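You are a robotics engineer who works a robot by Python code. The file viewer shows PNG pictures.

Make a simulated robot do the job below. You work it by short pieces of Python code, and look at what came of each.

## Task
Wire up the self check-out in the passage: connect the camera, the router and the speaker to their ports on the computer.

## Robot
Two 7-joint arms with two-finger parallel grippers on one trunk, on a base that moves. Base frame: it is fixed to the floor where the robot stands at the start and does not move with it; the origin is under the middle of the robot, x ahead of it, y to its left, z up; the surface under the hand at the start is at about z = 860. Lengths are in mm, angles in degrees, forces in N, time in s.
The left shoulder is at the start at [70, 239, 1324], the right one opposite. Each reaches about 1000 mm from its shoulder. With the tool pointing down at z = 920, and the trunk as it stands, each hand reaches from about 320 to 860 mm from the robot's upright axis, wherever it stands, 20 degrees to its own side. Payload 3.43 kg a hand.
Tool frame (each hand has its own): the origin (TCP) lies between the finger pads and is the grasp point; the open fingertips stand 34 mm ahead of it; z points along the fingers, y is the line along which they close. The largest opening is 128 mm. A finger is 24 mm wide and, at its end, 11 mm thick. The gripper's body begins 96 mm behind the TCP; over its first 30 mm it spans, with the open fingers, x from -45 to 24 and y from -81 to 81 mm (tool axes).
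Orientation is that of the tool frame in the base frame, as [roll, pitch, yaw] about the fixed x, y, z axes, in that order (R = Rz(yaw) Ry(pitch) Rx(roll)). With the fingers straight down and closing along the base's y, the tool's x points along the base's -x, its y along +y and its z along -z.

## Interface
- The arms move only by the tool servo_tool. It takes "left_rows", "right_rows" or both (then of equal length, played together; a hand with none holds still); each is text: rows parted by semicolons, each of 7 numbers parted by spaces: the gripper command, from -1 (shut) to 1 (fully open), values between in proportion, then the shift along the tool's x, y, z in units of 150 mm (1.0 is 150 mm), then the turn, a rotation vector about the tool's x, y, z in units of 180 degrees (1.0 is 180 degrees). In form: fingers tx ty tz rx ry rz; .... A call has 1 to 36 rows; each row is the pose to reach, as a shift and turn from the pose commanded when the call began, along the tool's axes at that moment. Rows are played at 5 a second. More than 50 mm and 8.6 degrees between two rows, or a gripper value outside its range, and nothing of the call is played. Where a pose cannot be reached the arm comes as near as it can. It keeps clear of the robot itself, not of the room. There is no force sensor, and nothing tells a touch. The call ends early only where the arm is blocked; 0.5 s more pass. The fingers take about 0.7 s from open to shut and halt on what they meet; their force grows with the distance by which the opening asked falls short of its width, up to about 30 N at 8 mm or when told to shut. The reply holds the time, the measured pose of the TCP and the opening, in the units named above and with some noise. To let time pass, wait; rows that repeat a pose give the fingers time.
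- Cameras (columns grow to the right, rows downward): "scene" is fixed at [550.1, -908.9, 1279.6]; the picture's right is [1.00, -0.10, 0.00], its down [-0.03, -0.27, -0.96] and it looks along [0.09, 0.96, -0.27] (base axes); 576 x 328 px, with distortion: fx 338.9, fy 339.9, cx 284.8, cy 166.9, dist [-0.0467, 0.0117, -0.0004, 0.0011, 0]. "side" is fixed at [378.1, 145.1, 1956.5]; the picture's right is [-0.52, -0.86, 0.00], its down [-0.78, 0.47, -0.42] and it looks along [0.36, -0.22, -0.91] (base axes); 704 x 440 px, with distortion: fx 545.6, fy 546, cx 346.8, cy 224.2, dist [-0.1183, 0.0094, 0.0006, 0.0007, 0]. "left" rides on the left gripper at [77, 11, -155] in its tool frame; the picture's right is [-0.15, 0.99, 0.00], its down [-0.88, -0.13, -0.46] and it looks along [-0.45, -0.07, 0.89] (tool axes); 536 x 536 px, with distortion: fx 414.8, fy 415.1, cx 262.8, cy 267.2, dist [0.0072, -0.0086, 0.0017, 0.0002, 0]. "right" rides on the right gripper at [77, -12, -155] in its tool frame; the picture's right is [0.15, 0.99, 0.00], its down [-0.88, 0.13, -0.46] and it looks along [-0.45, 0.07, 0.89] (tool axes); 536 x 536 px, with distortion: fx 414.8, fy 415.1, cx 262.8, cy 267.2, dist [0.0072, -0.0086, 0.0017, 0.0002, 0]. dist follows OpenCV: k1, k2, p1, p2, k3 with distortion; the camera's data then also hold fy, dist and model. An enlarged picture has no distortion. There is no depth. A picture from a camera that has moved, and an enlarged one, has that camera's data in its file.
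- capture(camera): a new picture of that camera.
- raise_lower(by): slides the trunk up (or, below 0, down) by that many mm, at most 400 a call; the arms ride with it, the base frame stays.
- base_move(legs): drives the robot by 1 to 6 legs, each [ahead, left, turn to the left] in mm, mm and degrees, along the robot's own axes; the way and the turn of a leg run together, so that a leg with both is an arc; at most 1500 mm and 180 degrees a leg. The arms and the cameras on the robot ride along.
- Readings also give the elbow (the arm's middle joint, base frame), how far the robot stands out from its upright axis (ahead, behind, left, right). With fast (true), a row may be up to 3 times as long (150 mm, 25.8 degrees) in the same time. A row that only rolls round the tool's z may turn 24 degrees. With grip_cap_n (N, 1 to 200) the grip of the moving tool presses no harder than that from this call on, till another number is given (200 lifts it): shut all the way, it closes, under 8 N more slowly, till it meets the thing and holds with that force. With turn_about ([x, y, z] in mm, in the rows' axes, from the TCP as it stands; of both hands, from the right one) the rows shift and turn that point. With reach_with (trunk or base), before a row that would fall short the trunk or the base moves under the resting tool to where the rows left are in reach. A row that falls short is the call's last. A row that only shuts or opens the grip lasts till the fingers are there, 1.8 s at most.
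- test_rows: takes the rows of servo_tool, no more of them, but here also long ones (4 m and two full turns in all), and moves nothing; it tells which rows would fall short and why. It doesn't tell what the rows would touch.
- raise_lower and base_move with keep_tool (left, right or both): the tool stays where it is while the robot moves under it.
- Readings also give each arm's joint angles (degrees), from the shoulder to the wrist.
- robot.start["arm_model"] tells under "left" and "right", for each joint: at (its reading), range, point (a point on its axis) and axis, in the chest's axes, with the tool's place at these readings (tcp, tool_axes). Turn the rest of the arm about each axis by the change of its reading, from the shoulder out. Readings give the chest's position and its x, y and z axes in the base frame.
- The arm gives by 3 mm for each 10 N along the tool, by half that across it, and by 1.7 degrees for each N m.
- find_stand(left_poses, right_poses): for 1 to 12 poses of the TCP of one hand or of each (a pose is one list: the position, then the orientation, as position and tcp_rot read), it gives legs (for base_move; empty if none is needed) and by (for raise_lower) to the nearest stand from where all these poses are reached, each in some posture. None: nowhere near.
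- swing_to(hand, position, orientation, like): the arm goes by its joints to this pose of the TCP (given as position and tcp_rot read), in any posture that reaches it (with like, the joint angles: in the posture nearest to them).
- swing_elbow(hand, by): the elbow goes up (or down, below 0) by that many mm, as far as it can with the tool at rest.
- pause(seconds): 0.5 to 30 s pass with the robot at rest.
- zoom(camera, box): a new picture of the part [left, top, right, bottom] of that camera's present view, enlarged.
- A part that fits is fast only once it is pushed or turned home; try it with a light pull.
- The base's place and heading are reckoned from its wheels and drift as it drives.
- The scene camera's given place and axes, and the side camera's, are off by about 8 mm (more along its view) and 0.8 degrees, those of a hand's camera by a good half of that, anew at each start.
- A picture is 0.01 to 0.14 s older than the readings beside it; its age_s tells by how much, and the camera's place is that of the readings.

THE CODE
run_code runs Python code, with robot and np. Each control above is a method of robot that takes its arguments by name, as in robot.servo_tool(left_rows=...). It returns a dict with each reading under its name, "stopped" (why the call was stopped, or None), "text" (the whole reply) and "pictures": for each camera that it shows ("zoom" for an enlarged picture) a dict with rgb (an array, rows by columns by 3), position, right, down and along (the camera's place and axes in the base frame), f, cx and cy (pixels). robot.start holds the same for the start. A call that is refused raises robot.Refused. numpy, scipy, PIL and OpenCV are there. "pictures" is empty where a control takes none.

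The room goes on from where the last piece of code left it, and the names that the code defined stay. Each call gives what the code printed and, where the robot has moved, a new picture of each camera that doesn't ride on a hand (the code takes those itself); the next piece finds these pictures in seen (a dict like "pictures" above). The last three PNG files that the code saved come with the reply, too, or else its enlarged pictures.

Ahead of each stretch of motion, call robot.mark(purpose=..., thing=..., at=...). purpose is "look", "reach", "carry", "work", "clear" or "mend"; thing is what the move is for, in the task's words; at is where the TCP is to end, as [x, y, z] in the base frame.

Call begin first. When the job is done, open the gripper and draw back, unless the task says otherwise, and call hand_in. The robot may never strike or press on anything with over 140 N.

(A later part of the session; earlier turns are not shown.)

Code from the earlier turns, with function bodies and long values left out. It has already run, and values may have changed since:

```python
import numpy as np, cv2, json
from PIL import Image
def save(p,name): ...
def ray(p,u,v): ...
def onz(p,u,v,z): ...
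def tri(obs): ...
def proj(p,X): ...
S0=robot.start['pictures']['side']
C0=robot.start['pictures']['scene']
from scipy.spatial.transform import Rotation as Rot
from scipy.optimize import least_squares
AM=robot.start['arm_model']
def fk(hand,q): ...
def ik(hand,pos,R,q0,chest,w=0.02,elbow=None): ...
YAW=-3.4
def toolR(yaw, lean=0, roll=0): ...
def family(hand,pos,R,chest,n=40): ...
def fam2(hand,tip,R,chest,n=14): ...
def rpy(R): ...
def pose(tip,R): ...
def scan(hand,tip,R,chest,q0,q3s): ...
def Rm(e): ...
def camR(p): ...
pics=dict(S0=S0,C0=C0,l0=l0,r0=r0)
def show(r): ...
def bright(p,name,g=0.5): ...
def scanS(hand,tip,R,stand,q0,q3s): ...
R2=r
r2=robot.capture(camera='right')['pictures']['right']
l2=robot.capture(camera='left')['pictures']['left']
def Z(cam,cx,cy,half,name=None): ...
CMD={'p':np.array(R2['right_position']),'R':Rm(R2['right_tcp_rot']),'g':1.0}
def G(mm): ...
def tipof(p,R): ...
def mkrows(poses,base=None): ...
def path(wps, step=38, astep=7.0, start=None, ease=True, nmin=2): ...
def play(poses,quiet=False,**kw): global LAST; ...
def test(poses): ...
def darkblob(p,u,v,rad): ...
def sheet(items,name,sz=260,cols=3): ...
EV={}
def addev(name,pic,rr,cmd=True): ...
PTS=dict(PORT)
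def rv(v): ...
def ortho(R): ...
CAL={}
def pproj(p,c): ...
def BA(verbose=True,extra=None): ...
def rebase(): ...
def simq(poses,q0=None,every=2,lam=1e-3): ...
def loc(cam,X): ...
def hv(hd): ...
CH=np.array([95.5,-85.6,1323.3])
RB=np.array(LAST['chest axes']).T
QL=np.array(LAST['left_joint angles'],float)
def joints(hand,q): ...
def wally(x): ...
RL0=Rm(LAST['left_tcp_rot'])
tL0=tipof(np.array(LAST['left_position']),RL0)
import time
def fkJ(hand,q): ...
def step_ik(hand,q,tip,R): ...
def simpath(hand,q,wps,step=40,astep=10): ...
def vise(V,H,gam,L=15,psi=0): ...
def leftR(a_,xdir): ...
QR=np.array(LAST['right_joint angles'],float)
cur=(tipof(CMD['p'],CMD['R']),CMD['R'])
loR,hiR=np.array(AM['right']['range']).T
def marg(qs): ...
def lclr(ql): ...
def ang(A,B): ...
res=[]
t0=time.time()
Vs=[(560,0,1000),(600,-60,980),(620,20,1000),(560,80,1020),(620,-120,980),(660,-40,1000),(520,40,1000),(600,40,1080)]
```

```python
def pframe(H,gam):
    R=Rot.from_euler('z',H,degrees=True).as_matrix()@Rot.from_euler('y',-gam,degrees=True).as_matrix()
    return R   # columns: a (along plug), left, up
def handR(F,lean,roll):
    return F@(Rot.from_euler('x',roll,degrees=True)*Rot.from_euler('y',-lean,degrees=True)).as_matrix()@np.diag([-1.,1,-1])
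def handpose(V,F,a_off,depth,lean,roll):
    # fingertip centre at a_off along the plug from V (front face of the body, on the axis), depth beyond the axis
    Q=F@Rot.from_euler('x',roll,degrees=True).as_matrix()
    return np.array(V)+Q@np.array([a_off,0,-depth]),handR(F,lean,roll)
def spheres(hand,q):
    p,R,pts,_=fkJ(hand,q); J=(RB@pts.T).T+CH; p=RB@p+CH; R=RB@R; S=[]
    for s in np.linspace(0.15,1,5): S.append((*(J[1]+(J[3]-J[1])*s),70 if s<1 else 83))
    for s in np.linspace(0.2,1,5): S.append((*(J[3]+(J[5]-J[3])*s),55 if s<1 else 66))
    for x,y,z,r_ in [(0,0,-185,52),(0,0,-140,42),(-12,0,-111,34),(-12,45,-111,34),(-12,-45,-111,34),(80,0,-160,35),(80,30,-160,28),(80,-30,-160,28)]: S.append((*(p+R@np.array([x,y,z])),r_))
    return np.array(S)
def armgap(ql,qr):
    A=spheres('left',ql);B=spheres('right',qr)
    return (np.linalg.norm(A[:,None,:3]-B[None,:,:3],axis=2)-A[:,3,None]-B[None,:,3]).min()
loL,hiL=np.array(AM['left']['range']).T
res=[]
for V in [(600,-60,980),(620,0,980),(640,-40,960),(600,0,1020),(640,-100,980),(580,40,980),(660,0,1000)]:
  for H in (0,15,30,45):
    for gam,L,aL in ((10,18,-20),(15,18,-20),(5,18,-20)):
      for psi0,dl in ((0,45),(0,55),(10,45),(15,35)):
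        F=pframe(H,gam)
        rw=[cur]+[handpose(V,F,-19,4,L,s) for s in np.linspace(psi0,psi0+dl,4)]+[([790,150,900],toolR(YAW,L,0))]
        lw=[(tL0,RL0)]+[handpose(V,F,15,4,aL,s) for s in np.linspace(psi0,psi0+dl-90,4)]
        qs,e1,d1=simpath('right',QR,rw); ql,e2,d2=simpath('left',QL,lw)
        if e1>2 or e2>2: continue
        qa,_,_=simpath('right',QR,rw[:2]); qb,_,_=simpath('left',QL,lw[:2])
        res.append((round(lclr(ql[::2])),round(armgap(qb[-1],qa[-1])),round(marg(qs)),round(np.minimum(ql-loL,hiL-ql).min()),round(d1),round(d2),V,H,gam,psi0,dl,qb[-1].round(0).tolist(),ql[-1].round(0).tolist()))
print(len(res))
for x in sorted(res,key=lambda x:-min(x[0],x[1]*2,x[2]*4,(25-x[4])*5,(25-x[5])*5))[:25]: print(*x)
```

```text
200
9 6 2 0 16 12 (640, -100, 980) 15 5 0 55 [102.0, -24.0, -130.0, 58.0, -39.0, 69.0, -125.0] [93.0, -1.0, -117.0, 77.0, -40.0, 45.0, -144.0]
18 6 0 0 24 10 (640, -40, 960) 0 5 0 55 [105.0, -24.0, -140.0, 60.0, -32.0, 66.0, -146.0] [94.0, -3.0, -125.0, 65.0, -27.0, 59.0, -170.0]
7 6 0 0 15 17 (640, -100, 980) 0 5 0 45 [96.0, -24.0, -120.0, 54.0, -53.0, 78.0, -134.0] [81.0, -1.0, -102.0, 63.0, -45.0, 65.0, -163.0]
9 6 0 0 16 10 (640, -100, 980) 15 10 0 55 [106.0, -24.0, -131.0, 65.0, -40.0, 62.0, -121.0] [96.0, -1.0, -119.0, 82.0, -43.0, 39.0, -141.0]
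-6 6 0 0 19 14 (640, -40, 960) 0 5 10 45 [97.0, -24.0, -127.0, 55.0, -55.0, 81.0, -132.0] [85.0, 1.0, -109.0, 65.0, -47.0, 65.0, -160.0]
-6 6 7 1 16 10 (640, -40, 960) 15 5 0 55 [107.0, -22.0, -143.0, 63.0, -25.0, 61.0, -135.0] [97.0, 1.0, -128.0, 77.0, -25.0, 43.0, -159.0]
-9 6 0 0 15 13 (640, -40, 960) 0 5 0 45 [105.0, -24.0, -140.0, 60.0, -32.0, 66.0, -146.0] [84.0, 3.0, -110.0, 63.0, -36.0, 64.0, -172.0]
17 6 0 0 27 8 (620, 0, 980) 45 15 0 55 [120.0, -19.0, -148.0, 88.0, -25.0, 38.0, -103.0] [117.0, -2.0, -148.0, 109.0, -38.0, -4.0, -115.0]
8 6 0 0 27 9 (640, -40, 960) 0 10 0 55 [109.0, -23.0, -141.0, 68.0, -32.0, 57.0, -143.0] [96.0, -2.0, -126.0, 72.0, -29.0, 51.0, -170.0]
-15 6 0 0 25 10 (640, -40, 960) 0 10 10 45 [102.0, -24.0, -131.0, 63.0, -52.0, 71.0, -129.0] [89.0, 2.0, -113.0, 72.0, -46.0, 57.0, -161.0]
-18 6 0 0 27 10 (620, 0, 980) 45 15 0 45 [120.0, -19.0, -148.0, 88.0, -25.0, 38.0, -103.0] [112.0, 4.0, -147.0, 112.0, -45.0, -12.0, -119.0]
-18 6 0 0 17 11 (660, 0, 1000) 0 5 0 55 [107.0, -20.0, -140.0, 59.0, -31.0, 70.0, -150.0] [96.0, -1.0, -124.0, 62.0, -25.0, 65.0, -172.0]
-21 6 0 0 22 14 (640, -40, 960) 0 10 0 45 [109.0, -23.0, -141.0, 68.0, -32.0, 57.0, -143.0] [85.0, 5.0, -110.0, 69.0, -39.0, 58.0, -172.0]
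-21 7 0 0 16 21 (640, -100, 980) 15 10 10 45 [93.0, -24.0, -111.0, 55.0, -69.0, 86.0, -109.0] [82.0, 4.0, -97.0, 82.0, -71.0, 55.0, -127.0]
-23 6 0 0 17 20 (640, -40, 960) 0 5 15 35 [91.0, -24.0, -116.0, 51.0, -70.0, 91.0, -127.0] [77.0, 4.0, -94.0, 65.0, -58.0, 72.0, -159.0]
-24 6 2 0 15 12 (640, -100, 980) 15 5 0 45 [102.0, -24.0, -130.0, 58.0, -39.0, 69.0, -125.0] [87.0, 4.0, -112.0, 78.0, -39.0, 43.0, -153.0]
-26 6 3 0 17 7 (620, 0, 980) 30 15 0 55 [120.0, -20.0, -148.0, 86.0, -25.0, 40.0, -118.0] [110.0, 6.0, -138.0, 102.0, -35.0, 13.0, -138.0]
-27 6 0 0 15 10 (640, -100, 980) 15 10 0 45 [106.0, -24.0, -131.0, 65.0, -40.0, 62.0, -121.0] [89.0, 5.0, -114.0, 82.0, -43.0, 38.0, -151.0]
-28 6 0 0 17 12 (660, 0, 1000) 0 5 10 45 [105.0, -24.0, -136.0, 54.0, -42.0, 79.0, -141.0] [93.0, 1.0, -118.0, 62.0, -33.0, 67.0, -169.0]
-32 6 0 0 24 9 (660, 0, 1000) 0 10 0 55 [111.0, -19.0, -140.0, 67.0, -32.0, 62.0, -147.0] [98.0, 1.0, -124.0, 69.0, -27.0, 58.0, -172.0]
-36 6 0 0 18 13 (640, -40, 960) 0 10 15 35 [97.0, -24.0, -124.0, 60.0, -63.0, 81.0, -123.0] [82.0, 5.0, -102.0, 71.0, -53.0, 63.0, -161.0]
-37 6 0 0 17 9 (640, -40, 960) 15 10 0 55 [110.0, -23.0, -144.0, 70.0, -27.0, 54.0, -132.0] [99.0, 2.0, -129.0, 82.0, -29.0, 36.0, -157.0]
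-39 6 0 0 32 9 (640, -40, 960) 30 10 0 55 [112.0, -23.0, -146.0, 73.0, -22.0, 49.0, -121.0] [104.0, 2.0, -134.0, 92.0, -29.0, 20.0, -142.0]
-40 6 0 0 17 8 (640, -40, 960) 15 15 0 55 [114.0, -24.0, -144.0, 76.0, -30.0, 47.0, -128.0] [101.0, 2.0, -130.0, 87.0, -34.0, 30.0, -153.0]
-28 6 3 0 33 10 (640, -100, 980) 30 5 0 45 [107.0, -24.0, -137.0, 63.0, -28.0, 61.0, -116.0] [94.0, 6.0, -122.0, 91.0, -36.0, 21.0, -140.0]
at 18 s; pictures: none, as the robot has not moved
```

```python
def cray(p,u,v):
    cam=p['cam']
    if cam=='right': t,R=CAL['T'][p['ev']] if p.get('ev') in CAL['T'] else EVP[p['ev']]; o=t+R@CAL['mt']; Rc=R@CAL['mR']
    else: o,Rc=CAL['F'][cam]
    return ray(dict(p,position=o,right=Rc[:,0],down=Rc[:,1],along=Rc[:,2]),u,v)
EVP={}
def conz(p,u,v,z): o,d_=cray(p,u,v); return o+d_*(z-o[2])/d_[2]
l2['cam']='left'; r2['cam']='right'; r2['ev']='e2'; S0['cam']='side'; C0['cam']='scene'
print('wall at floor',conz(l2,375,2,0),conz(l2,329,133,0),conz(r2,520,10,0),conz(r2,424,122,0))
print('table left edge',conz(l2,428,172,859),conz(l2,334,372,859),conz(S0,136,258,859))
o1,d1=cray(dict(C0),374,10); o2,d2=cray(S0,0,108); n1=np.cross(d1,[0,0,1]); n2=np.cross(d2,[0,0,1])
print('room corner',np.linalg.solve([n1[:2],n2[:2]],[n1@o1,n2@o2]))
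res=[]; t0=time.time()
for V in [(600,-60,980),(620,0,980),(580,-20,960),(640,-40,960),(560,20,980),(660,-80,960)]:
  for H in (10,18,26,34,42):
    for gam,L,aL in ((0,18,-20),(8,18,-20),(0,18,-12)):
      for psi0,dl in ((-30,90),(-20,90),(-20,75),(-10,75),(-10,65),(0,65)):
        F=pframe(H,gam)
        rw=[cur]+[handpose(V,F,-19,4,L,s) for s in np.linspace(psi0,psi0+dl,4)]+[([790,150,900],toolR(YAW,L,0))]
        qs,e1,d1=simpath('right',QR,rw,astep=8)
        if e1>2 or d1>25: continue
        lw=[(tL0,RL0)]+[handpose(V,F,15,4,aL,s) for s in np.linspace(psi0,psi0+dl-90,3)]
        ql,e2,d2=simpath('left',QL,lw)
        if e2>2: continue
        qa,_,_=simpath('right',QR,rw[:2]); qb,_,_=simpath('left',QL,lw[:2])
        res.append((round(lclr(ql[::2])),round(armgap(qb[-1],qa[-1])),round(marg(qs)),round(np.minimum(ql-loL,hiL-ql).min()),round(d1),round(np.abs(qs[:,5]).min()),V,H,gam,aL,psi0,dl,qa[-1].round(0).tolist(),ql[-1].round(0).tolist()))
print(len(res),time.time()-t0)
for x in sorted(res,key=lambda x:-min(x[0],x[2]*6,(28-x[4])*4))[:25]: print(*x)
```

```text
wall at floor [120.91 381.54  -0.  ] [521.2  361.39   0.  ] [-45.35 407.75   0.  ] [356.99 371.89   0.  ]
table left edge [431.56 361.21 859.  ] [844.05 342.65 859.  ] [980.08 331.12 859.  ]
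room corner [979.29 324.15]
241 29.723897695541382
47 -23 10 0 15 4 (660, -80, 960) 10 0 -12 0 65 [86.0, 44.0, -106.0, 132.0, -123.0, 83.0, -75.0] [95.0, -7.0, -122.0, 70.0, -41.0, 51.0, -141.0]
45 6 10 0 15 4 (660, -80, 960) 10 0 -20 0 65 [86.0, 44.0, -106.0, 132.0, -123.0, 83.0, -75.0] [85.0, -7.0, -107.0, 58.0, -52.0, 70.0, -142.0]
43 6 7 0 13 5 (640, -40, 960) 10 0 -20 0 65 [85.0, 37.0, -104.0, 131.0, -122.0, 86.0, -70.0] [98.0, -7.0, -132.0, 66.0, -23.0, 57.0, -156.0]
44 -23 7 0 13 5 (640, -40, 960) 10 0 -12 0 65 [85.0, 37.0, -104.0, 131.0, -122.0, 86.0, -70.0] [102.0, -5.0, -133.0, 77.0, -27.0, 43.0, -151.0]
42 -23 10 2 15 4 (660, -80, 960) 10 0 -12 -10 75 [87.0, 36.0, -108.0, 129.0, -119.0, 91.0, -74.0] [100.0, -11.0, -132.0, 70.0, -26.0, 46.0, -150.0]
40 -23 7 7 13 5 (640, -40, 960) 10 0 -12 -10 75 [86.0, 30.0, -106.0, 127.0, -117.0, 93.0, -70.0] [102.0, -5.0, -133.0, 77.0, -28.0, 43.0, -151.0]
40 6 10 1 15 4 (660, -80, 960) 10 0 -20 -10 75 [87.0, 36.0, -108.0, 129.0, -119.0, 91.0, -74.0] [96.0, -13.0, -131.0, 58.0, -22.0, 60.0, -156.0]
40 6 10 1 14 11 (660, -80, 960) 10 0 -20 -10 65 [87.0, 36.0, -108.0, 129.0, -119.0, 91.0, -74.0] [92.0, -7.0, -127.0, 60.0, -21.0, 57.0, -163.0]
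38 6 7 6 13 5 (640, -40, 960) 10 0 -20 -10 75 [86.0, 30.0, -106.0, 127.0, -117.0, 93.0, -70.0] [98.0, -7.0, -131.0, 66.0, -24.0, 57.0, -156.0]
37 -23 10 8 15 0 (660, -80, 960) 10 0 -12 -20 90 [88.0, 29.0, -110.0, 124.0, -115.0, 98.0, -73.0] [102.0, -14.0, -134.0, 68.0, -27.0, 49.0, -146.0]
37 -23 10 8 14 11 (660, -80, 960) 10 0 -12 -20 75 [88.0, 29.0, -110.0, 124.0, -115.0, 98.0, -73.0] [96.0, -4.0, -127.0, 72.0, -26.0, 43.0, -157.0]
36 6 10 7 15 0 (660, -80, 960) 10 0 -20 -20 90 [88.0, 29.0, -110.0, 124.0, -115.0, 98.0, -73.0] [97.0, -16.0, -132.0, 55.0, -24.0, 63.0, -152.0]
36 6 10 7 14 11 (660, -80, 960) 10 0 -20 -20 75 [88.0, 29.0, -110.0, 124.0, -115.0, 98.0, -73.0] [92.0, -7.0, -126.0, 60.0, -22.0, 57.0, -162.0]
38 6 6 8 17 0 (660, -80, 960) 18 8 -20 -20 90 [87.0, 30.0, -113.0, 131.0, -128.0, 101.0, -72.0] [104.0, -13.0, -135.0, 72.0, -26.0, 44.0, -141.0]
43 6 6 3 19 2 (660, -80, 960) 18 8 -20 -10 75 [86.0, 37.0, -111.0, 135.0, -132.0, 92.0, -74.0] [102.0, -10.0, -133.0, 74.0, -26.0, 41.0, -146.0]
32 -23 10 2 14 11 (660, -80, 960) 10 0 -12 -10 65 [87.0, 36.0, -108.0, 129.0, -119.0, 91.0, -74.0] [96.0, -4.0, -127.0, 72.0, -25.0, 43.0, -157.0]
32 6 6 8 16 0 (660, -80, 960) 18 8 -20 -20 75 [87.0, 30.0, -113.0, 131.0, -128.0, 101.0, -72.0] [97.0, -3.0, -128.0, 76.0, -27.0, 37.0, -153.0]
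47 6 6 0 20 2 (660, -80, 960) 18 8 -20 0 65 [84.0, 46.0, -109.0, 137.0, -136.0, 82.0, -77.0] [99.0, -7.0, -126.0, 74.0, -38.0, 44.0, -138.0]
28 6 6 8 13 1 (640, -40, 960) 18 8 -20 -20 90 [86.0, 23.0, -112.0, 129.0, -125.0, 103.0, -69.0] [106.0, -8.0, -136.0, 79.0, -28.0, 41.0, -142.0]
28 6 6 3 17 0 (660, -80, 960) 18 8 -20 -10 65 [86.0, 37.0, -111.0, 135.0, -132.0, 92.0, -74.0] [98.0, -3.0, -128.0, 76.0, -26.0, 37.0, -154.0]
26 -23 4 8 14 1 (640, -40, 960) 10 0 -12 -20 90 [87.0, 23.0, -108.0, 122.0, -112.0, 100.0, -70.0] [104.0, -8.0, -134.0, 76.0, -29.0, 46.0, -147.0]
18 6 4 9 14 1 (640, -40, 960) 10 0 -20 -20 90 [87.0, 23.0, -108.0, 122.0, -112.0, 100.0, -70.0] [99.0, -10.0, -133.0, 65.0, -25.0, 59.0, -152.0]
14 6 9 9 14 18 (640, -40, 960) 10 0 -20 -20 75 [87.0, 23.0, -108.0, 122.0, -112.0, 100.0, -70.0] [94.0, -1.0, -126.0, 68.0, -23.0, 55.0, -163.0]
11 6 6 1 14 5 (640, -40, 960) 18 8 -20 0 65 [83.0, 38.0, -108.0, 136.0, -135.0, 86.0, -72.0] [104.0, -5.0, -135.0, 81.0, -27.0, 38.0, -147.0]
11 6 6 8 16 4 (660, -80, 960) 18 8 -20 -30 90 [86.0, 23.0, -116.0, 127.0, -123.0, 108.0, -71.0] [100.0, -6.0, -130.0, 75.0, -28.0, 39.0, -148.0]
at 18 s; pictures: none, as the robot has not moved
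```

```python
def wally(x): return 364-0.056*(x-430)
FLIP=np.diag([-1.,-1,1])
def boxd(X,c,hs):
    Rz=rv([0,0,YAW]); d_=np.abs((X-np.array(c))@Rz)-np.array(hs); return np.linalg.norm(np.maximum(d_,0),axis=1)+np.minimum(d_.max(1),0)
BOXES=dict(head=([748,180,1362],[50,40,22]),harm=([850,173,1364],[80,14,14]),pole=([922,170,1150],[14,14,230]),screen=([905,-40,1030],[35,130,88]),
           speaker=([848,-384,942],[50,50,84]),comp=([872,-33,896],[55,120,38]),cambase=([890,172,896],[62,49,38]),router=([856,-244,896],[50,55,38]),
           ant=([895,-246,1000],[8,50,70]),table=([690,-55,840],[290,405,19]),wardrobe=([-100,-900,1000],[400,290,1000]))
def envgap(hand,q,skip=()):
    S=spheres(hand,q); out={k:(boxd(S[:,:3],*b)-S[:,3]).min() for k,b in BOXES.items() if k not in skip}
    out['wall']=(wally(S[:,0])-S[:,1]-S[:,3]).min(); out['back']=(979+0.056*(S[:,1]-324)-S[:,0]-S[:,3]).min()
    k=min(out,key=out.get); return round(out[k]),k
def lpose(V,F,aL,roll,a_off=15,depth=4):
    t,R=handpose(V,F,a_off,depth,aL,roll); return t,R@FLIP
def turnpath(t0,Ra,t1,Rb_,sign=+1):
    # go the given way round in yaw by a waypoint in the middle
    return [(t0,Ra),((np.array(t0)*2+t1)/3,rv([0,0,sign*60])@Ra),((np.array(t0)+2*np.array(t1))/3,rv([0,0,-sign*60])@Rb_),(t1,Rb_)]
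res=[]; t0=time.time()
for V in [(620,-60,960),(640,-40,960),(660,-80,960),(630,-100,960),(600,-30,960),(640,-70,940)]:
  for H in (6,12,18):
    for L,aL in ((18,-20),(24,-14),(28,-10)):
      for psi0,dl in ((-20,90),(-15,80),(-10,75),(-5,70),(-15,70)):
        F=pframe(H,0)
        rw=[cur]+[handpose(V,F,-19,4,L+(18-L)*s,psi0+dl*s) for s in np.linspace(0,1,4)]+[([790,150,900],toolR(YAW,18,0))]
        qs,e1,d1=simpath('right',QR,rw,astep=8)
        if e1>2 or d1>20: continue
        lw=turnpath(tL0,RL0,*lpose(V,F,aL,psi0)); qb,e2,d2=simpath('left',QL,lw,step=60,astep=15)
        ql,e3,d3=simpath('left',qb[-1],[lw[-1],lpose(V,F,aL,psi0+dl-90)])
        if max(e2,e3)>2: continue
        qa,_,_=simpath('right',QR,rw[:2])
        g=min(envgap('left',q) for q in (qb[-1],ql[-1],qb[-4]))
        res.append((g,round(armgap(qb[-1],qa[-1])),round(marg(qs)),round(np.minimum(ql-loL,hiL-ql).min()),round(d1),round(np.abs(qs[:,5]).min()),V,H,L,aL,psi0,dl,qa[-1].round(0).tolist(),ql[-1].round(0).tolist()))
print(len(res),time.time()-t0)
for x in sorted(res,key=lambda x:-min(x[0][0],x[2]*6,(28-x[4])*4,x[3]*10+20))[:20]: print(*x)
```

```text
4 17.141002416610718
(36, 'head') 37 7 0 16 4 (640, -40, 960) 18 28 -10 -20 90 [86.0, 23.0, -113.0, 131.0, -127.0, 103.0, -70.0] [112.0, -14.0, -148.0, 82.0, -5.0, 33.0, 25.0]
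(40, 'head') 37 3 0 14 4 (640, -40, 960) 12 28 -10 -20 90 [85.0, 22.0, -111.0, 128.0, -124.0, 105.0, -65.0] [111.0, -15.0, -148.0, 79.0, -5.0, 37.0, 20.0]
(40, 'head') 37 2 0 13 4 (600, -30, 960) 18 28 -10 -20 90 [84.0, 19.0, -112.0, 134.0, -125.0, 108.0, -63.0] [115.0, -12.0, -148.0, 92.0, -5.0, 27.0, 25.0]
(46, 'head') 37 0 0 15 2 (600, -30, 960) 12 28 -10 -20 90 [83.0, 17.0, -111.0, 131.0, -122.0, 109.0, -59.0] [114.0, -13.0, -148.0, 89.0, -5.0, 31.0, 19.0]
at 18 s; pictures: none, as the robot has not moved
```

```python
def swivel(hand,q,tip,R,q3):
    pos=RB.T@(np.array(tip)-34*R[:,2]-CH); Rl=RB.T@R
    def f(x):
        p,Rq,pts,_=fkJ(hand,x); return np.concatenate([p-pos,300*cv2.Rodrigues(Rq@Rl.T)[0].ravel(),[x[2]-q3]])
    return least_squares(f,q).x
L=26; aL=-12; psi0=-20
for V,H in [((640,-40,960),14),((640,-40,960),20),((630,-70,960),18)]:
    F=pframe(H,0); print('==',V,H)
    rw=[cur]+[handpose(V,F,-19,3,L,s) for s in np.linspace(psi0,psi0+90,4)]+[([790,50,900],toolR(YAW,L,0))]
    qs,e1,d1=simpath('right',QR,rw,astep=8); print(e1,d1)
    for q in qs[3::2]: print('  ',q.round(0),joints('right',q)[3].round(0),envgap('right',q,('table',)))
    qa,_,_=simpath('right',QR,rw[:2])
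    for q3 in (-146,-140,-132):
        q=swivel('left',[111,-15,-140,79,-15,37,20],*lpose(V,F,aL,psi0,13.2,7),q3)
        print(' L',q.round(0),joints('left',q)[3].round(0),envgap('left',q),envgap('left',q,('head','harm')),round(min(armgap(q,x) for x in qs[len(qa)-1:len(qa)+12])))
```

```text
== (640, -40, 960) 14
0.06757862970362175 14.469452825916896
   [  86.   28. -110.  132. -127.   98.  -67.] [ 672. -296. 1282.] (189, 'back')
   [  83.   38. -108.  137. -135.   86.  -67.] [ 661. -376. 1273.] (196, 'back')
   [  79.   49. -105.  139. -143.   71.  -68.] [ 633. -456. 1258.] (201, 'speaker')
   [  73.   59. -103.  138. -152.   52.  -67.] [ 592. -522. 1243.] (180, 'wardrobe')
   [  63.   66.  -99.  134. -162.   31.  -60.] [ 553. -566. 1227.] (144, 'wardrobe')
   [  35.   68.  -73.  128. -164.   13.  -63.] [ 497. -596. 1174.] (95, 'wardrobe')
   [  37.   65.  -73.  126. -161.   15.  -64.] [ 507. -584. 1164.] (107, 'wardrobe')
   [  54.   59.  -83.  126. -151.   37.  -69.] [ 563. -532. 1179.] (143, 'comp')
   [  63.   49.  -87.  121. -143.   57.  -72.] [ 612. -459. 1187.] (129, 'comp')
   [  70.   37.  -91.  110. -136.   73.  -75.] [ 647. -371. 1199.] (116, 'comp')
   [  74.   24.  -95.   94. -132.   84.  -80.] [ 659. -274. 1209.] (98, 'comp')
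 L [ 110.  -14. -146.   78.   -8.   39.   23.] [ 481.  196. 1436.] (51, 'head') (82, 'wall') 35
 L [ 107.  -11. -140.   78.  -20.   41.   31.] [ 482.  221. 1420.] (51, 'head') (57, 'wall') 35
 L [ 103.   -6. -132.   78.  -34.   44.   41.] [ 482.  250. 1396.] (28, 'wall') (28, 'wall') 35
== (640, -40, 960) 20
0.10558385352526511 10.666855692704093
   [  86.   29. -111.  134. -129.   96.  -73.] [ 672. -310. 1286.] (188, 'back')
   [  84.   41. -109.  137. -136.   82.  -74.] [ 658. -393. 1278.] (198, 'back')
   [  80.   52. -106.  138. -142.   65.  -75.] [ 626. -471. 1265.] (212, 'speaker')
   [  74.   61. -104.  136. -146.   45.  -76.] [ 587. -532. 1253.] (173, 'wardrobe')
   [  67.   67. -102.  131. -151.   24.  -73.] [ 553. -570. 1240.] (142, 'wardrobe')
   [  52.   69.  -91.  124. -159.    4.  -66.] [ 523. -589. 1210.] (114, 'wardrobe')
   [  52.   67.  -90.  122. -161.    5.  -62.] [ 530. -579. 1201.] (123, 'wardrobe')
   [  68.   61. -101.  124. -153.   25.  -63.] [ 580. -534. 1228.] (135, 'comp')
   [  77.   51. -105.  121. -144.   43.  -64.] [ 624. -469. 1247.] (126, 'comp')
   [  82.   40. -108.  114. -136.   57.  -66.] [ 657. -388. 1266.] (118, 'comp')
   [  85.   28. -111.  102. -127.   68.  -69.] [ 672. -299. 1278.] (106, 'comp')
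 L [ 110.  -13. -146.   81.   -8.   35.   28.] [ 479.  201. 1442.] (55, 'head') (77, 'wall') 35
 L [ 108.  -10. -140.   81.  -21.   36.   38.] [ 480.  227. 1426.] (51, 'wall') (51, 'wall') 35
 L [ 103.   -5. -132.   81.  -36.   40.   48.] [ 480.  258. 1401.] (20, 'wall') (20, 'wall') 35
== (630, -70, 960) 18
0.2394155996209381 15.116483726202155
   [  86.   32. -112.  137. -130.   98.  -70.] [ 670. -331. 1283.] (189, 'back')
   [  84.   44. -110.  141. -138.   84.  -71.] [ 651. -416. 1277.] (204, 'back')
   [  80.   56. -108.  142. -144.   66.  -73.] [ 613. -497. 1267.] (198, 'wardrobe')
   [  74.   65. -106.  139. -149.   45.  -74.] [ 569. -558. 1259.] (155, 'wardrobe')
   [  66.   71. -103.  134. -157.   23.  -69.] [ 532. -593. 1249.] (118, 'wardrobe')
   [  43.   73.  -84.  127. -164.    4.  -63.] [ 495. -614. 1213.] (85, 'wardrobe')
   [  44.   71.  -83.  125. -164.    5.  -60.] [ 505. -602. 1202.] (97, 'wardrobe')
   [  64.   64.  -98.  126. -155.   26.  -63.] [ 563. -554. 1224.] (145, 'router')
   [  73.   53. -102.  123. -145.   45.  -65.] [ 613. -486. 1236.] (132, 'comp')
   [  79.   42. -104.  115. -137.   60.  -67.] [ 652. -401. 1251.] (121, 'comp')
   [  82.   29. -107.  102. -129.   71.  -70.] [ 670. -307. 1263.] (107, 'comp')
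 L [ 111.  -17. -146.   81.   -5.   34.   27.] [ 480.  175. 1445.] (67, 'head') (98, 'screen') 35
 L [ 108.  -13. -140.   81.  -19.   36.   37.] [ 482.  202. 1429.] (64, 'head') (76, 'wall') 35
 L [ 104.   -9. -132.   81.  -35.   39.   49.] [ 484.  234. 1403.] (44, 'wall') (44, 'wall') 35
at 18 s; pictures: none, as the robot has not moved
```

```python
def evpose(e):
    ts=[EV[e]['cam'][0],EV[e]['read'][0]]; Rs=[EV[e]['cam'][1],EV[e]['read'][1]]
    if EV[e]['cmd'] is not None: ts.append(EV[e]['cmd'][0]); Rs.append(EV[e]['cmd'][1])
    EVP[e]=(np.mean(ts,0),ortho(np.mean(Rs,0))); return EVP[e]
evpose('e6'); print(EVP['e6'][0]-CMD['p'])
def plugmodel(dims):
    L_,W_,T_,nl,nw,nt=dims
    def box(a0,a1,w,t): return np.array([[a_,y,z] for a_ in (a0,a1) for y in (-w/2,w/2) for z in (-t/2,t/2)])
    return box(-L_,0,W_,T_),box(0,nl,nw,nt)
EDG=[(0,1),(0,2),(1,3),(2,3),(4,5),(4,6),(5,7),(6,7),(0,4),(1,5),(2,6),(3,7)]
def campose(p):
    if p['cam']=='right': t,R=CAL['T'][p['ev']] if p.get('ev') in CAL['T'] else EVP[p['ev']]; return t+R@CAL['mt'],R@CAL['mR']
    if 'pose' in p: return p['pose']
    return CAL['F'][p['cam']]
def cproj(p,X):
    o,Rc=campose(p); return pproj(p,Rc.T@(np.array(X,float)-o))
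def overlay(p,V,F,dims,name,gam=0.6,extra=()):
    im=(255*(p['rgb']/255.)**gam).astype(np.uint8).copy()
    for B,col in zip(plugmodel(dims),[(255,0,0),(0,255,0)]):
        uv=[cproj(p,V+F@x) for x in B]
        for i_,j_ in EDG: cv2.line(im,tuple(int(16*c_) for c_ in uv[i_]),tuple(int(16*c_) for c_ in uv[j_]),col,1,cv2.LINE_AA,4)
    for X in extra: cv2.drawMarker(im,tuple(int(round(c_)) for c_ in cproj(p,X)),(255,255,0),cv2.MARKER_CROSS,10,1)
    Image.fromarray(im).save(name)
p=pics['k6r']
X=np.array([conz(p,u,v,876.7) for u,v in [(203,243),(294,224),(366,426),(286,442)]]); dd=X[2]+X[3]-X[0]-X[1]
hd=np.degrees(np.arctan2(dd[1],dd[0])); print(X.mean(0),hd,np.linalg.norm(dd)/2)
KS=(32,10.7,18.5,9.5,4.5,12)
Vk=(X[2]+X[3])/2; Vk[2]=868
overlay(p,Vk,pframe(hd,0),KS,'o1.png'); overlay(pics['k6c'],Vk,pframe(hd,0),KS,'o2.png')
overlay(pics['k2l'],PTS['K1top']+16*hv(107.8)-[0,0,9.25],pframe(107.8,0),KS,'o3.png')
```

```text
[1.53 0.81 0.74]
[613.69  -9.86 876.7 ] 47.84641559120739 30.360864675760904
at 18 s; pictures: o1.png, o2.png, o3.png
```

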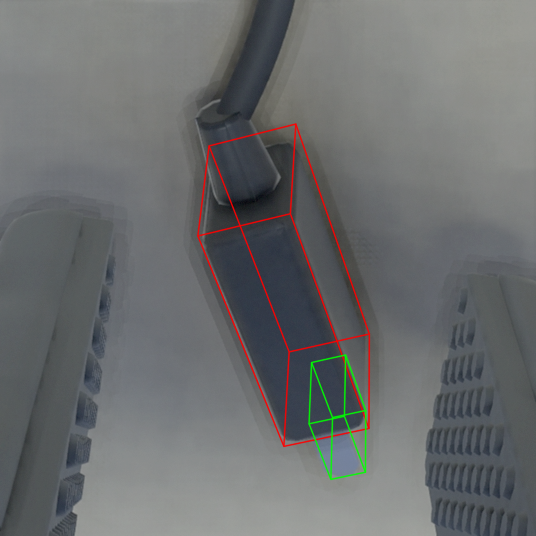

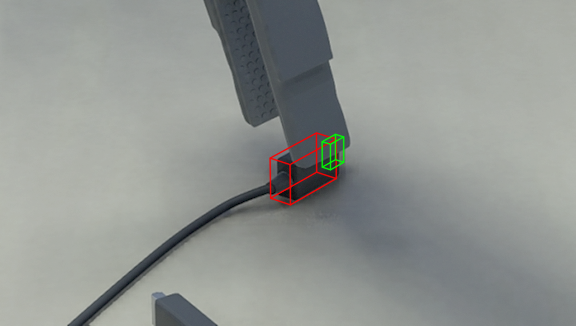

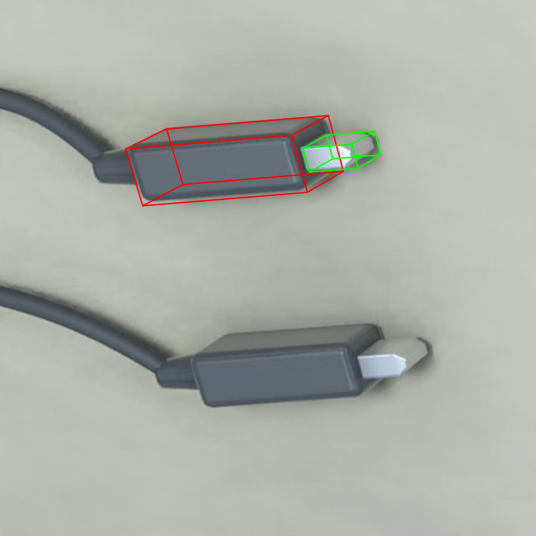

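```python
L=26
Vk=Vk+1.0*hv(hd); Vk[2]=868
Fk=pframe(hd,0); tk,Rk=handpose(Vk,Fk,-19,1.5,L,0); tk=tk-np.array([1.5,.8,.5])
robot.mark(purpose='mend',thing='camera lead: grip the first black USB plug anew (it stood up again)',at=list(tk-34*Rk[:,2]))
pl=path([(tk+[-3,-3,15],toolR(hd-4,L-2,0),G(34)),(tk,Rk,G(30))],step=14); test(pl)
r=play(pl+[(tk,Rk,-1.0)])
p=Z('right',262,235,55,'k7r'); p['ev']='e7'; addev('e7',p,LAST); evpose('e7'); print(EVP['e7'][0]-CMD['p'])
overlay(p,Vk,Fk,KS,'o1.png')
p=Z('scene',*loc('scene',Vk),24,'k7c'); overlay(p,Vk,Fk,KS,'o2.png')
```

```text
6 every row is in reach
t 19.7 rows 7 stopped None tip [611.62 -11.3  864.69] err [ 1.11  1.5  -1.36] [-0.03 -0.33 -0.18] w 10.0
   q [77.5, 39.3, -116.0, 128.8, -148.0, 64.9, -98.5] elbow [649.9, -388.7, 1233.9] chest [96.7, -86.8, 1324.9]
[ 0.31  0.62 -1.02]
at 20 s; pictures: scene, side, o1.png, k7c.png, o2.png
```

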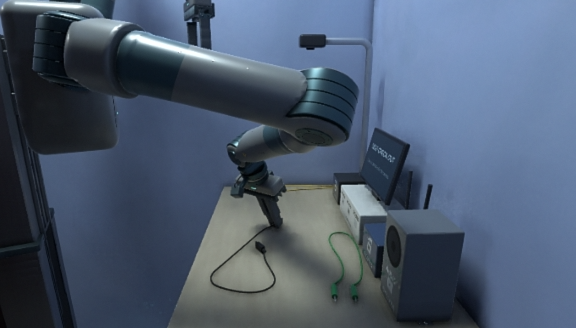

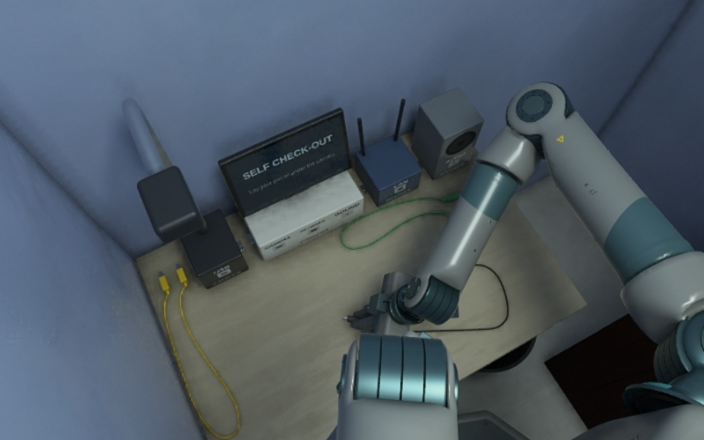

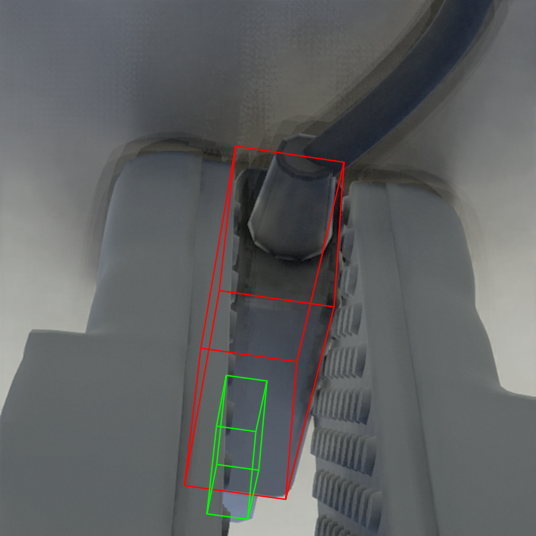

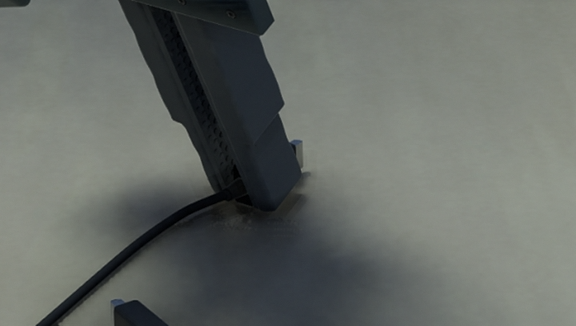

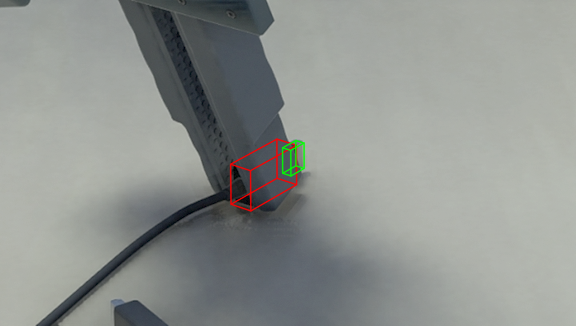

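```python
CML={'p':(np.array(R2['left_position'])+np.array(LAST['left_position'])+np.array([407.6,91.7,1332.3]))/3,'R':ortho(Rm(R2['left_tcp_rot'])+Rm(LAST['left_tcp_rot'])),'g':1.0}
print(CML)
def state(C): return (tipof(C['p'],C['R']),C['R'],C['g'])
def pad(poses,n,C,front=0):
    poses=[state(C)]*front+list(poses)
    return poses+[poses[-1] if poses else state(C)]*(n-len(poses))
def play2(rp,lp,**kw):
    global LAST
    assert len(rp)==len(lp)
    for i in range(0,len(rp),36):
        a_,b_=rp[i:i+36],lp[i:i+36]
        r=robot.servo_tool(right_rows=mkrows(a_),left_rows=mkrows(b_,CML),**kw); LAST=r
        print('t',r['time'],'rows',len(a_),'stopped',r['stopped'])
        for hnd,C,ps in (('right',CMD,a_),('left',CML,b_)):
            tip,R,g=ps[-1]; C.update(p=np.array(tip)-34*R[:,2],R=R,g=g)
            Rr=Rm(r[hnd+'_tcp_rot']); print(' ',hnd,'tip',tipof(np.array(r[hnd+'_position']),Rr),'err',np.array(r[hnd+'_position'])-C['p'],np.degrees(Rot.from_matrix(Rr@R.T).as_rotvec()),'w',r[hnd+'_width'])
            print('     q',r[hnd+'_joint angles'],'elbow',r[hnd+'_elbow'])
        if r['stopped']: print(r['text']); break
    return r
def test2(rp,lp):
    idx=np.unique(np.round(np.linspace(0,len(rp)-1,min(36,len(rp)))).astype(int))
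    r=robot.test_rows(right_rows=mkrows([rp[i] for i in idx]),left_rows=mkrows([lp[i] for i in idx],CML)); print(len(rp),r['text'])
def sim2(rp,lp,every=3,qr=None,ql=None):
    qr=np.array(LAST['right_joint angles'],float) if qr is None else qr; ql=np.array(LAST['left_joint angles'],float) if ql is None else ql
    mins=[1e9,(1e9,''),(1e9,'')]
    for i,(a_,b_) in enumerate(zip(rp,lp)):
        qr0,ql0=qr,ql
        qr,e1=step_ik('right',qr,a_[0],a_[1]); ql,e2=step_ik('left',ql,b_[0],b_[1])
        g=armgap(ql,qr); er=envgap('right',qr,('table',)); el=envgap('left',ql); mins=[min(mins[0],g),min(mins[1],er),min(mins[2],el)]
        if i%every==0 or i==len(rp)-1 or max(e1,e2)>1: print(i,'R',qr.round(0).astype(int),er,'L',ql.round(0).astype(int),el,'gap',round(g),'dq',np.abs(qr-qr0).max().round(),np.abs(ql-ql0).max().round(),'err',round(e1,1),round(e2,1))
    print('min',mins); return qr,ql
V=np.array([640,-40,960.]); H=23; FV=pframe(H,0); psi0=-20; aL=-12
tR,RR=handpose(V,FV,-19,2.5,L,psi0); tL,RL=lpose(V,FV,aL,psi0,13.2,7)
tLpre=tL-24*RL[:,2]
rp=path([(state(CMD)[0]+[0,-3,22],toolR(hd-3,L,-2),-1.0),(tR,RR,-1.0)],step=22,astep=5)
t_,R_,_=state(CML)
lp=path([(np.array([470,85,1285]),rv([0,0,62])@R_,G(95)),(np.array([590,45,1190]),rv([0,0,-60])@ortho(RL*.8+rv([0,0,180])@R_*.2),G(60)),(tL-85*RL[:,2],rv([0,0,-8])@RL,G(30)),(tLpre,RL,G(26))],start=state(CML),step=42,astep=8)
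n=len(lp); rp=pad(rp,n,CMD)
qr_,ql_=sim2(rp,lp); test2(rp,lp)
rp2=rp+[(tR,RR,-1.)]+[(*handpose(V,FV,-19,2.5,L,s),G(34)) for s in (0,20,40,55,70)]; lp2=pad(lp+[(tL,RL,G(26))],len(rp2),CML); test2(rp2,lp2)
```

```text
{'p': array([ 406.93,   91.23, 1332.37]), 'R': array([[-0.93, -0.37,  0.  ],
       [-0.37,  0.93, -0.  ],
       [ 0.  , -0.  , -1.  ]]), 'g': 1.0}
0 R [  79   39 -115  130 -146   67  -97] (176, 'speaker') L [ 167    9 -134  124  -19   55 -120] (48, 'wall') gap 266 dq 2.0 2.0 err 0.0 0.2
3 R [  83   33 -113  134 -138   87  -87] (189, 'speaker') L [ 169    4 -140  121  -12   53 -106] (89, 'wall') gap 203 dq 6.0 5.0 err 0.0 0.0
6 R [  85   26 -111  132 -130  101  -78] (190, 'back') L [ 170   -3 -145  118   -4   52  -92] (133, 'wall') gap 171 dq 4.0 5.0 err 0.0 0.0
9 R [  85   26 -111  132 -129  103  -76] (189, 'screen') L [ 164   -8 -148  110   -2   57  -72] (129, 'head') gap 160 dq 0.0 8.0 err 0.2 0.0
12 R [  85   26 -111  132 -129  103  -76] (189, 'screen') L [ 151  -11 -148   96   -3   64  -48] (68, 'head') gap 124 dq 0.0 8.0 err 0.2 0.0
15 R [  85   26 -111  132 -129  103  -76] (189, 'screen') L [ 138  -13 -148   83   -3   70  -26] (30, 'head') gap 102 dq 0.0 7.0 err 0.2 0.3
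18 R [  85   26 -111  132 -129  103  -76] (189, 'screen') L [ 129  -12 -148   79   -2   63   -6] (-18, 'head') gap 87 dq 0.0 7.0 err 0.2 0.1
21 R [  85   26 -111  132 -129  103  -76] (189, 'screen') L [ 120  -11 -148   80   -1   49   14] (-9, 'head') gap 86 dq 0.0 6.0 err 0.2 0.1
24 R [  85   26 -111  132 -129  103  -76] (189, 'screen') L [ 114  -13 -148   84   -2   34   27] (47, 'head') gap 44 dq 0.0 3.0 err 0.2 0.0
min [np.float64(43.8953549792209), (176, 'speaker'), (-23, 'head')]
25 every row is in reach
31 every row is in reach
at 20 s; pictures: scene, side
```

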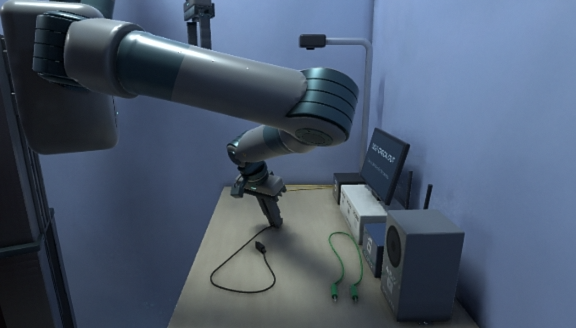

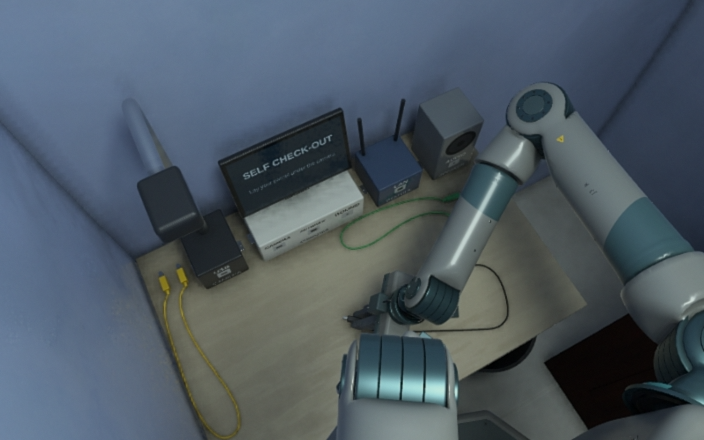

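```python
V=np.array([635,-70,955.]); H=22; FV=pframe(H,0); aV=FV[:,0]
tR,RR=handpose(V,FV,-19,2.5,L,psi0); tL,RL=lpose(V,FV,aL,psi0,13.2,7)
def lvert(yaw): return toolR(yaw,0,0)
def slerp(A,B,s): return A@cv2.Rodrigues(Rot.from_matrix(A.T@B).as_rotvec()*s)[0]
t_,R_,_=state(CML)
lp=path([(np.array([470,60,1255]),lvert(85),G(95)),(np.array([570,-5,1130]),lvert(150),G(60)),(np.array([632,-42,1030]),slerp(lvert(190),RL,.45),G(30)),(tL,RL,G(24))],start=state(CML),step=42,astep=8)
rp=path([(state(CMD)[0]+[-5,-8,22],toolR(hd-3,L,-2),-1.0),(tR-45*aV,RR,-1.0)],step=22,astep=5)
n=len(lp); rp=pad(rp,n,CMD)
qr_,ql_=sim2(rp,lp,every=2); test2(rp,lp)
rp2=[(tR-20*aV,RR,-1.),(tR,RR,-1.)]+[(*handpose(V,FV,-19,2.5,L,s),G(34)) for s in np.linspace(-20,70,13)[1:]]
qr_,ql_=sim2(rp2,[lp[-1]]*len(rp2),every=2,qr=qr_,ql=ql_)
```

```text
0 R [  79   39 -116  130 -147   67  -97] (175, 'speaker') L [ 167    9 -134  124  -19   55 -120] (49, 'wall') gap 266 dq 3.0 3.0 err 0.0 0.3
2 R [  80   36 -114  136 -143   82  -89] (180, 'speaker') L [ 168    5 -137  122  -14   53 -110] (81, 'wall') gap 221 dq 8.0 5.0 err 0.0 0.0
4 R [  81   32 -113  140 -138   96  -79] (182, 'speaker') L [ 169   -1 -141  121   -9   51 -100] (115, 'wall') gap 186 dq 7.0 5.0 err 0.0 0.0
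6 R [  81   28 -112  141 -132  107  -70] (179, 'speaker') L [ 169   -6 -144  119   -3   49  -90] (151, 'wall') gap 171 dq 5.0 5.0 err 0.0 0.0
8 R [  81   28 -112  142 -131  110  -68] (178, 'speaker') L [ 168  -12 -147  116    4   47  -80] (156, 'head') gap 151 dq 0.0 5.0 err 0.0 0.0
10 R [  81   28 -112  142 -131  110  -68] (178, 'speaker') L [ 165  -16 -148  114    7   45  -65] (140, 'head') gap 116 dq 0.0 8.0 err 0.0 0.3
12 R [  81   28 -112  142 -131  110  -68] (178, 'speaker') L [ 160  -20 -148  110    7   43  -48] (128, 'head') gap 78 dq 0.0 9.0 err 0.0 0.0
14 R [  81   28 -112  142 -131  110  -68] (178, 'speaker') L [ 155  -24 -148  106    6   41  -29] (128, 'head') gap 48 dq 0.0 9.0 err 0.0 2.9
15 R [  81   28 -112  142 -131  110  -68] (178, 'speaker') L [ 151  -24 -148  104    3   40  -19] (128, 'head') gap 40 dq 0.0 10.0 err 0.0 2.9
16 R [  81   28 -112  142 -131  110  -68] (178, 'speaker') L [ 147  -24 -148  101    1   39   -9] (118, 'head') gap 34 dq 0.0 9.0 err 0.0 4.4
17 R [  81   28 -112  142 -131  110  -68] (178, 'speaker') L [ 143  -24 -148   98    0   40   -1] (110, 'head') gap 32 dq 0.0 9.0 err 0.0 1.5
18 R [  81   28 -112  142 -131  110  -68] (178, 'speaker') L [ 140  -24 -148   96   -1   40    8] (104, 'head') gap 33 dq 0.0 9.0 err 0.0 1.9
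19 R [  81   28 -112  142 -131  110  -68] (178, 'speaker') L [ 136  -24 -148   93   -2   39   16] (99, 'head') gap 33 dq 0.0 8.0 err 0.0 5.3
20 R [  81   28 -112  142 -131  110  -68] (178, 'speaker') L [ 133  -24 -148   91   -4   39   25] (96, 'head') gap 39 dq 0.0 8.0 err 0.0 8.1
22 R [  81   28 -112  142 -131  110  -68] (178, 'speaker') L [ 121  -20 -148   86   -4   35   32] (76, 'head') gap 76 dq 0.0 7.0 err 0.0 0.0
24 R [  81   28 -112  142 -131  110  -68] (178, 'speaker') L [ 111  -17 -147   82   -3   32   29] (69, 'head') gap 80 dq 0.0 4.0 err 0.0 0.0
min [np.float64(32.48260795453497), (175, 'speaker'), (49, 'wall')]
25 left hand would fall short: row 15, 16, 17, 18, 19, 20, 21, 22, 23, 24, 25 (row 15: the arm would meet the other arm; short by 12.0 mm and 4.0 degrees; another posture of the arm reaches the last pose; with reach_with the robot looks for a place from which the rows are in reach)
0 R [  82   29 -111  138 -131  107  -73] (185, 'speaker') L [ 111  -17 -147   82   -3   32   29] (69, 'head') gap 55 dq 4.0 0.0 err 0.0 0.0
2 R [  83   35 -109  138 -134   98  -76] (192, 'speaker') L [ 111  -17 -147   82   -3   32   29] (69, 'head') gap 37 dq 7.0 0.0 err 0.0 0.0
4 R [  81   46 -107  140 -139   82  -79] (200, 'speaker') L [ 111  -17 -147   82   -3   32   29] (69, 'head') gap 36 dq 8.0 0.0 err 0.0 0.0
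6 R [  77   58 -104  140 -142   63  -82] (188, 'wardrobe') L [ 111  -17 -147   82   -3   32   29] (69, 'head') gap 35 dq 10.0 0.0 err 0.0 0.0
8 R [  72   66 -103  136 -143   41  -84] (149, 'wardrobe') L [ 111  -17 -147   82   -3   32   29] (69, 'head') gap 43 dq 11.0 0.0 err 0.0 0.0
10 R [  67   71 -103  131 -143   18  -84] (118, 'wardrobe') L [ 111  -17 -147   82   -3   32   29] (69, 'head') gap 60 dq 11.0 0.0 err 0.0 0.0
12 R [  61   72 -103  123 -143   -3  -84] (106, 'wardrobe') L [ 111  -17 -147   82   -3   32   29] (69, 'head') gap 83 dq 11.0 0.0 err 0.0 0.0
13 R [  57   71 -103  119 -142  -14  -83] (106, 'wardrobe') L [ 111  -17 -147   82   -3   32   29] (69, 'head') gap 96 dq 11.0 0.0 err 0.0 0.0
min [np.float64(35.46470119047544), (106, 'wardrobe'), (69, 'head')]
at 20 s; pictures: scene, side
```

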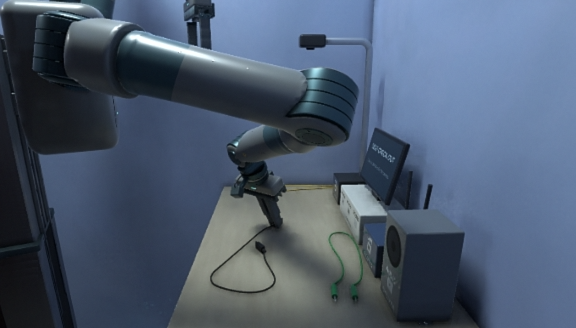

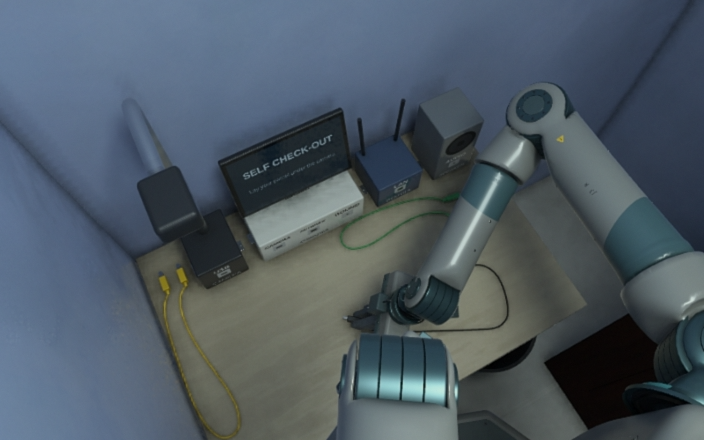

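```python
lp=path([(np.array([475,75,1255]),lvert(85),G(95)),(np.array([580,25,1130]),lvert(150),G(60)),(np.array([638,-25,1030]),slerp(lvert(192),RL,.55),G(30)),(tL,RL,G(24))],start=state(CML),step=42,astep=8)
sb=handpose(V-[0,0,8],FV,-19-38,2.5,L,-3)
rp=path([(state(CMD)[0]+[-5,-10,22],toolR(hd-3,L,0),-1.0),(*sb,-1.0)],step=22,astep=5)
n=len(lp); rp=pad(rp,n,CMD)
adv=path([(*handpose(V,FV,-19-14,2.5,L,psi0),-1.)],start=rp[-1],step=10,astep=5)
rp=rp[:-3]+adv; lp=pad(lp,len(rp),CML)
qr_,ql_=sim2(rp,lp,every=2); test2(rp,lp)
rp2=[(tR,RR,-1.)]+[(*handpose(V,FV,-19,2.5,L,s),G(34)) for s in np.linspace(-20,70,7)[1:]]
test2(rp+rp2,lp+[lp[-1]]*len(rp2))
```

```text
0 R [  78   40 -116  130 -146   66  -98] (176, 'speaker') L [ 167    9 -134  124  -19   55 -120] (49, 'wall') gap 270 dq 2.0 2.0 err 0.2 0.3
2 R [  80   41 -113  136 -145   76  -89] (183, 'speaker') L [ 168    5 -138  122  -15   53 -111] (77, 'wall') gap 236 dq 6.0 5.0 err 0.0 0.0
4 R [  80   41 -111  142 -142   86  -79] (185, 'speaker') L [ 168    0 -141  120  -10   51 -101] (108, 'wall') gap 212 dq 5.0 5.0 err 0.0 0.0
6 R [  80   41 -111  144 -140   91  -72] (187, 'speaker') L [ 168   -5 -145  119   -4   49  -91] (140, 'wall') gap 204 dq 2.0 5.0 err 2.2 0.0
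7 R [  81   41 -111  144 -140   91  -72] (189, 'speaker') L [ 168   -7 -147  118   -1   48  -87] (154, 'wall') gap 193 dq 1.0 5.0 err 2.2 0.0
8 R [  81   41 -112  144 -140   91  -72] (191, 'speaker') L [ 167   -9 -148  116    1   47  -80] (147, 'head') gap 183 dq 1.0 6.0 err 2.2 0.1
9 R [  82   41 -113  144 -140   90  -71] (193, 'speaker') L [ 165  -10 -148  115    0   46  -72] (137, 'head') gap 173 dq 1.0 8.0 err 2.2 0.0
10 R [  82   40 -113  144 -140   90  -71] (195, 'speaker') L [ 162  -12 -148  114    0   45  -64] (128, 'head') gap 164 dq 1.0 8.0 err 2.2 0.0
11 R [  83   40 -114  144 -140   90  -70] (197, 'speaker') L [ 160  -13 -148  112    0   44  -55] (118, 'head') gap 145 dq 1.0 9.0 err 2.2 0.0
12 R [  84   40 -115  144 -140   89  -70] (198, 'back') L [ 157  -15 -148  110   -1   43  -46] (110, 'head') gap 125 dq 1.0 9.0 err 2.2 0.0
13 R [  84   40 -115  144 -140   89  -69] (198, 'back') L [ 154  -16 -148  108   -2   42  -37] (104, 'head') gap 106 dq 1.0 9.0 err 2.2 0.0
14 R [  85   40 -116  144 -140   89  -69] (197, 'back') L [ 151  -17 -148  106   -3   41  -28] (102, 'head') gap 88 dq 1.0 9.0 err 2.2 0.0
15 R [  85   39 -117  144 -140   88  -69] (197, 'back') L [ 149  -19 -148  104   -4   40  -18] (104, 'head') gap 74 dq 1.0 9.0 err 2.2 0.0
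16 R [  86   39 -117  144 -140   88  -68] (196, 'back') L [ 146  -20 -148  102   -6   40   -9] (98, 'head') gap 64 dq 1.0 9.0 err 2.2 0.0
17 R [  86   39 -118  144 -140   88  -68] (196, 'back') L [ 142  -19 -148   99   -6   40   -1] (85, 'head') gap 63 dq 1.0 8.0 err 2.2 0.0
18 R [  87   39 -119  144 -140   87  -67] (195, 'back') L [ 139  -19 -148   96   -7   41    6] (74, 'head') gap 67 dq 1.0 7.0 err 2.2 0.2
19 R [  87   39 -119  144 -140   87  -67] (194, 'back') L [ 135  -18 -148   94   -7   41   13] (65, 'head') gap 73 dq 1.0 7.0 err 2.2 0.2
20 R [  88   38 -120  144 -140   87  -67] (194, 'back') L [ 132  -18 -148   92   -7   40   20] (58, 'head') gap 80 dq 1.0 7.0 err 2.2 0.2
21 R [  88   38 -120  144 -140   86  -66] (194, 'back') L [ 129  -18 -148   90   -6   39   26] (56, 'head') gap 88 dq 1.0 7.0 err 2.2 0.1
22 R [  89   38 -121  144 -140   86  -66] (193, 'back') L [ 125  -18 -148   88   -6   37   33] (62, 'head') gap 92 dq 1.0 7.0 err 2.2 0.1
24 R [  90   33 -121  142 -136   91  -65] (188, 'back') L [ 114  -17 -147   83   -5   33   31] (67, 'head') gap 68 dq 3.0 6.0 err 0.0 0.0
26 R [  91   26 -121  138 -129   97  -66] (187, 'back') L [ 111  -17 -146   82   -5   32   30] (69, 'head') gap 52 dq 3.0 0.0 err 0.0 0.0
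27 R [  91   25 -121  137 -128   98  -67] (188, 'back') L [ 111  -17 -146   82   -5   32   30] (69, 'head') gap 50 dq 1.0 0.0 err 0.1 0.0
min [np.float64(49.503315625100015), (176, 'speaker'), (49, 'wall')]
28 right hand would fall short: row 7, 8, 9, 10, 11, 12, 13, 14, 15, 16, 17, 18, 19, 20, 21, 22, 23 (row 7: joint 4 at its end (1 is at the shoulder); short by 9.0 mm and 2.0 degrees; another posture of the arm reaches the last pose; with reach_with the robot looks for a place from which the rows are in reach)
35 right hand would fall short: row 7, 8, 9, 10, 11, 12, 13, 14, 15, 16, 17, 18, 19, 20, 21, 22, 23 (row 7: joint 4 at its end (1 is at the shoulder); short by 9.0 mm and 2.0 degrees; another posture of the arm reaches the last pose; with reach_with the robot looks for a place from which the rows are in reach)
at 20 s; pictures: scene, side
```

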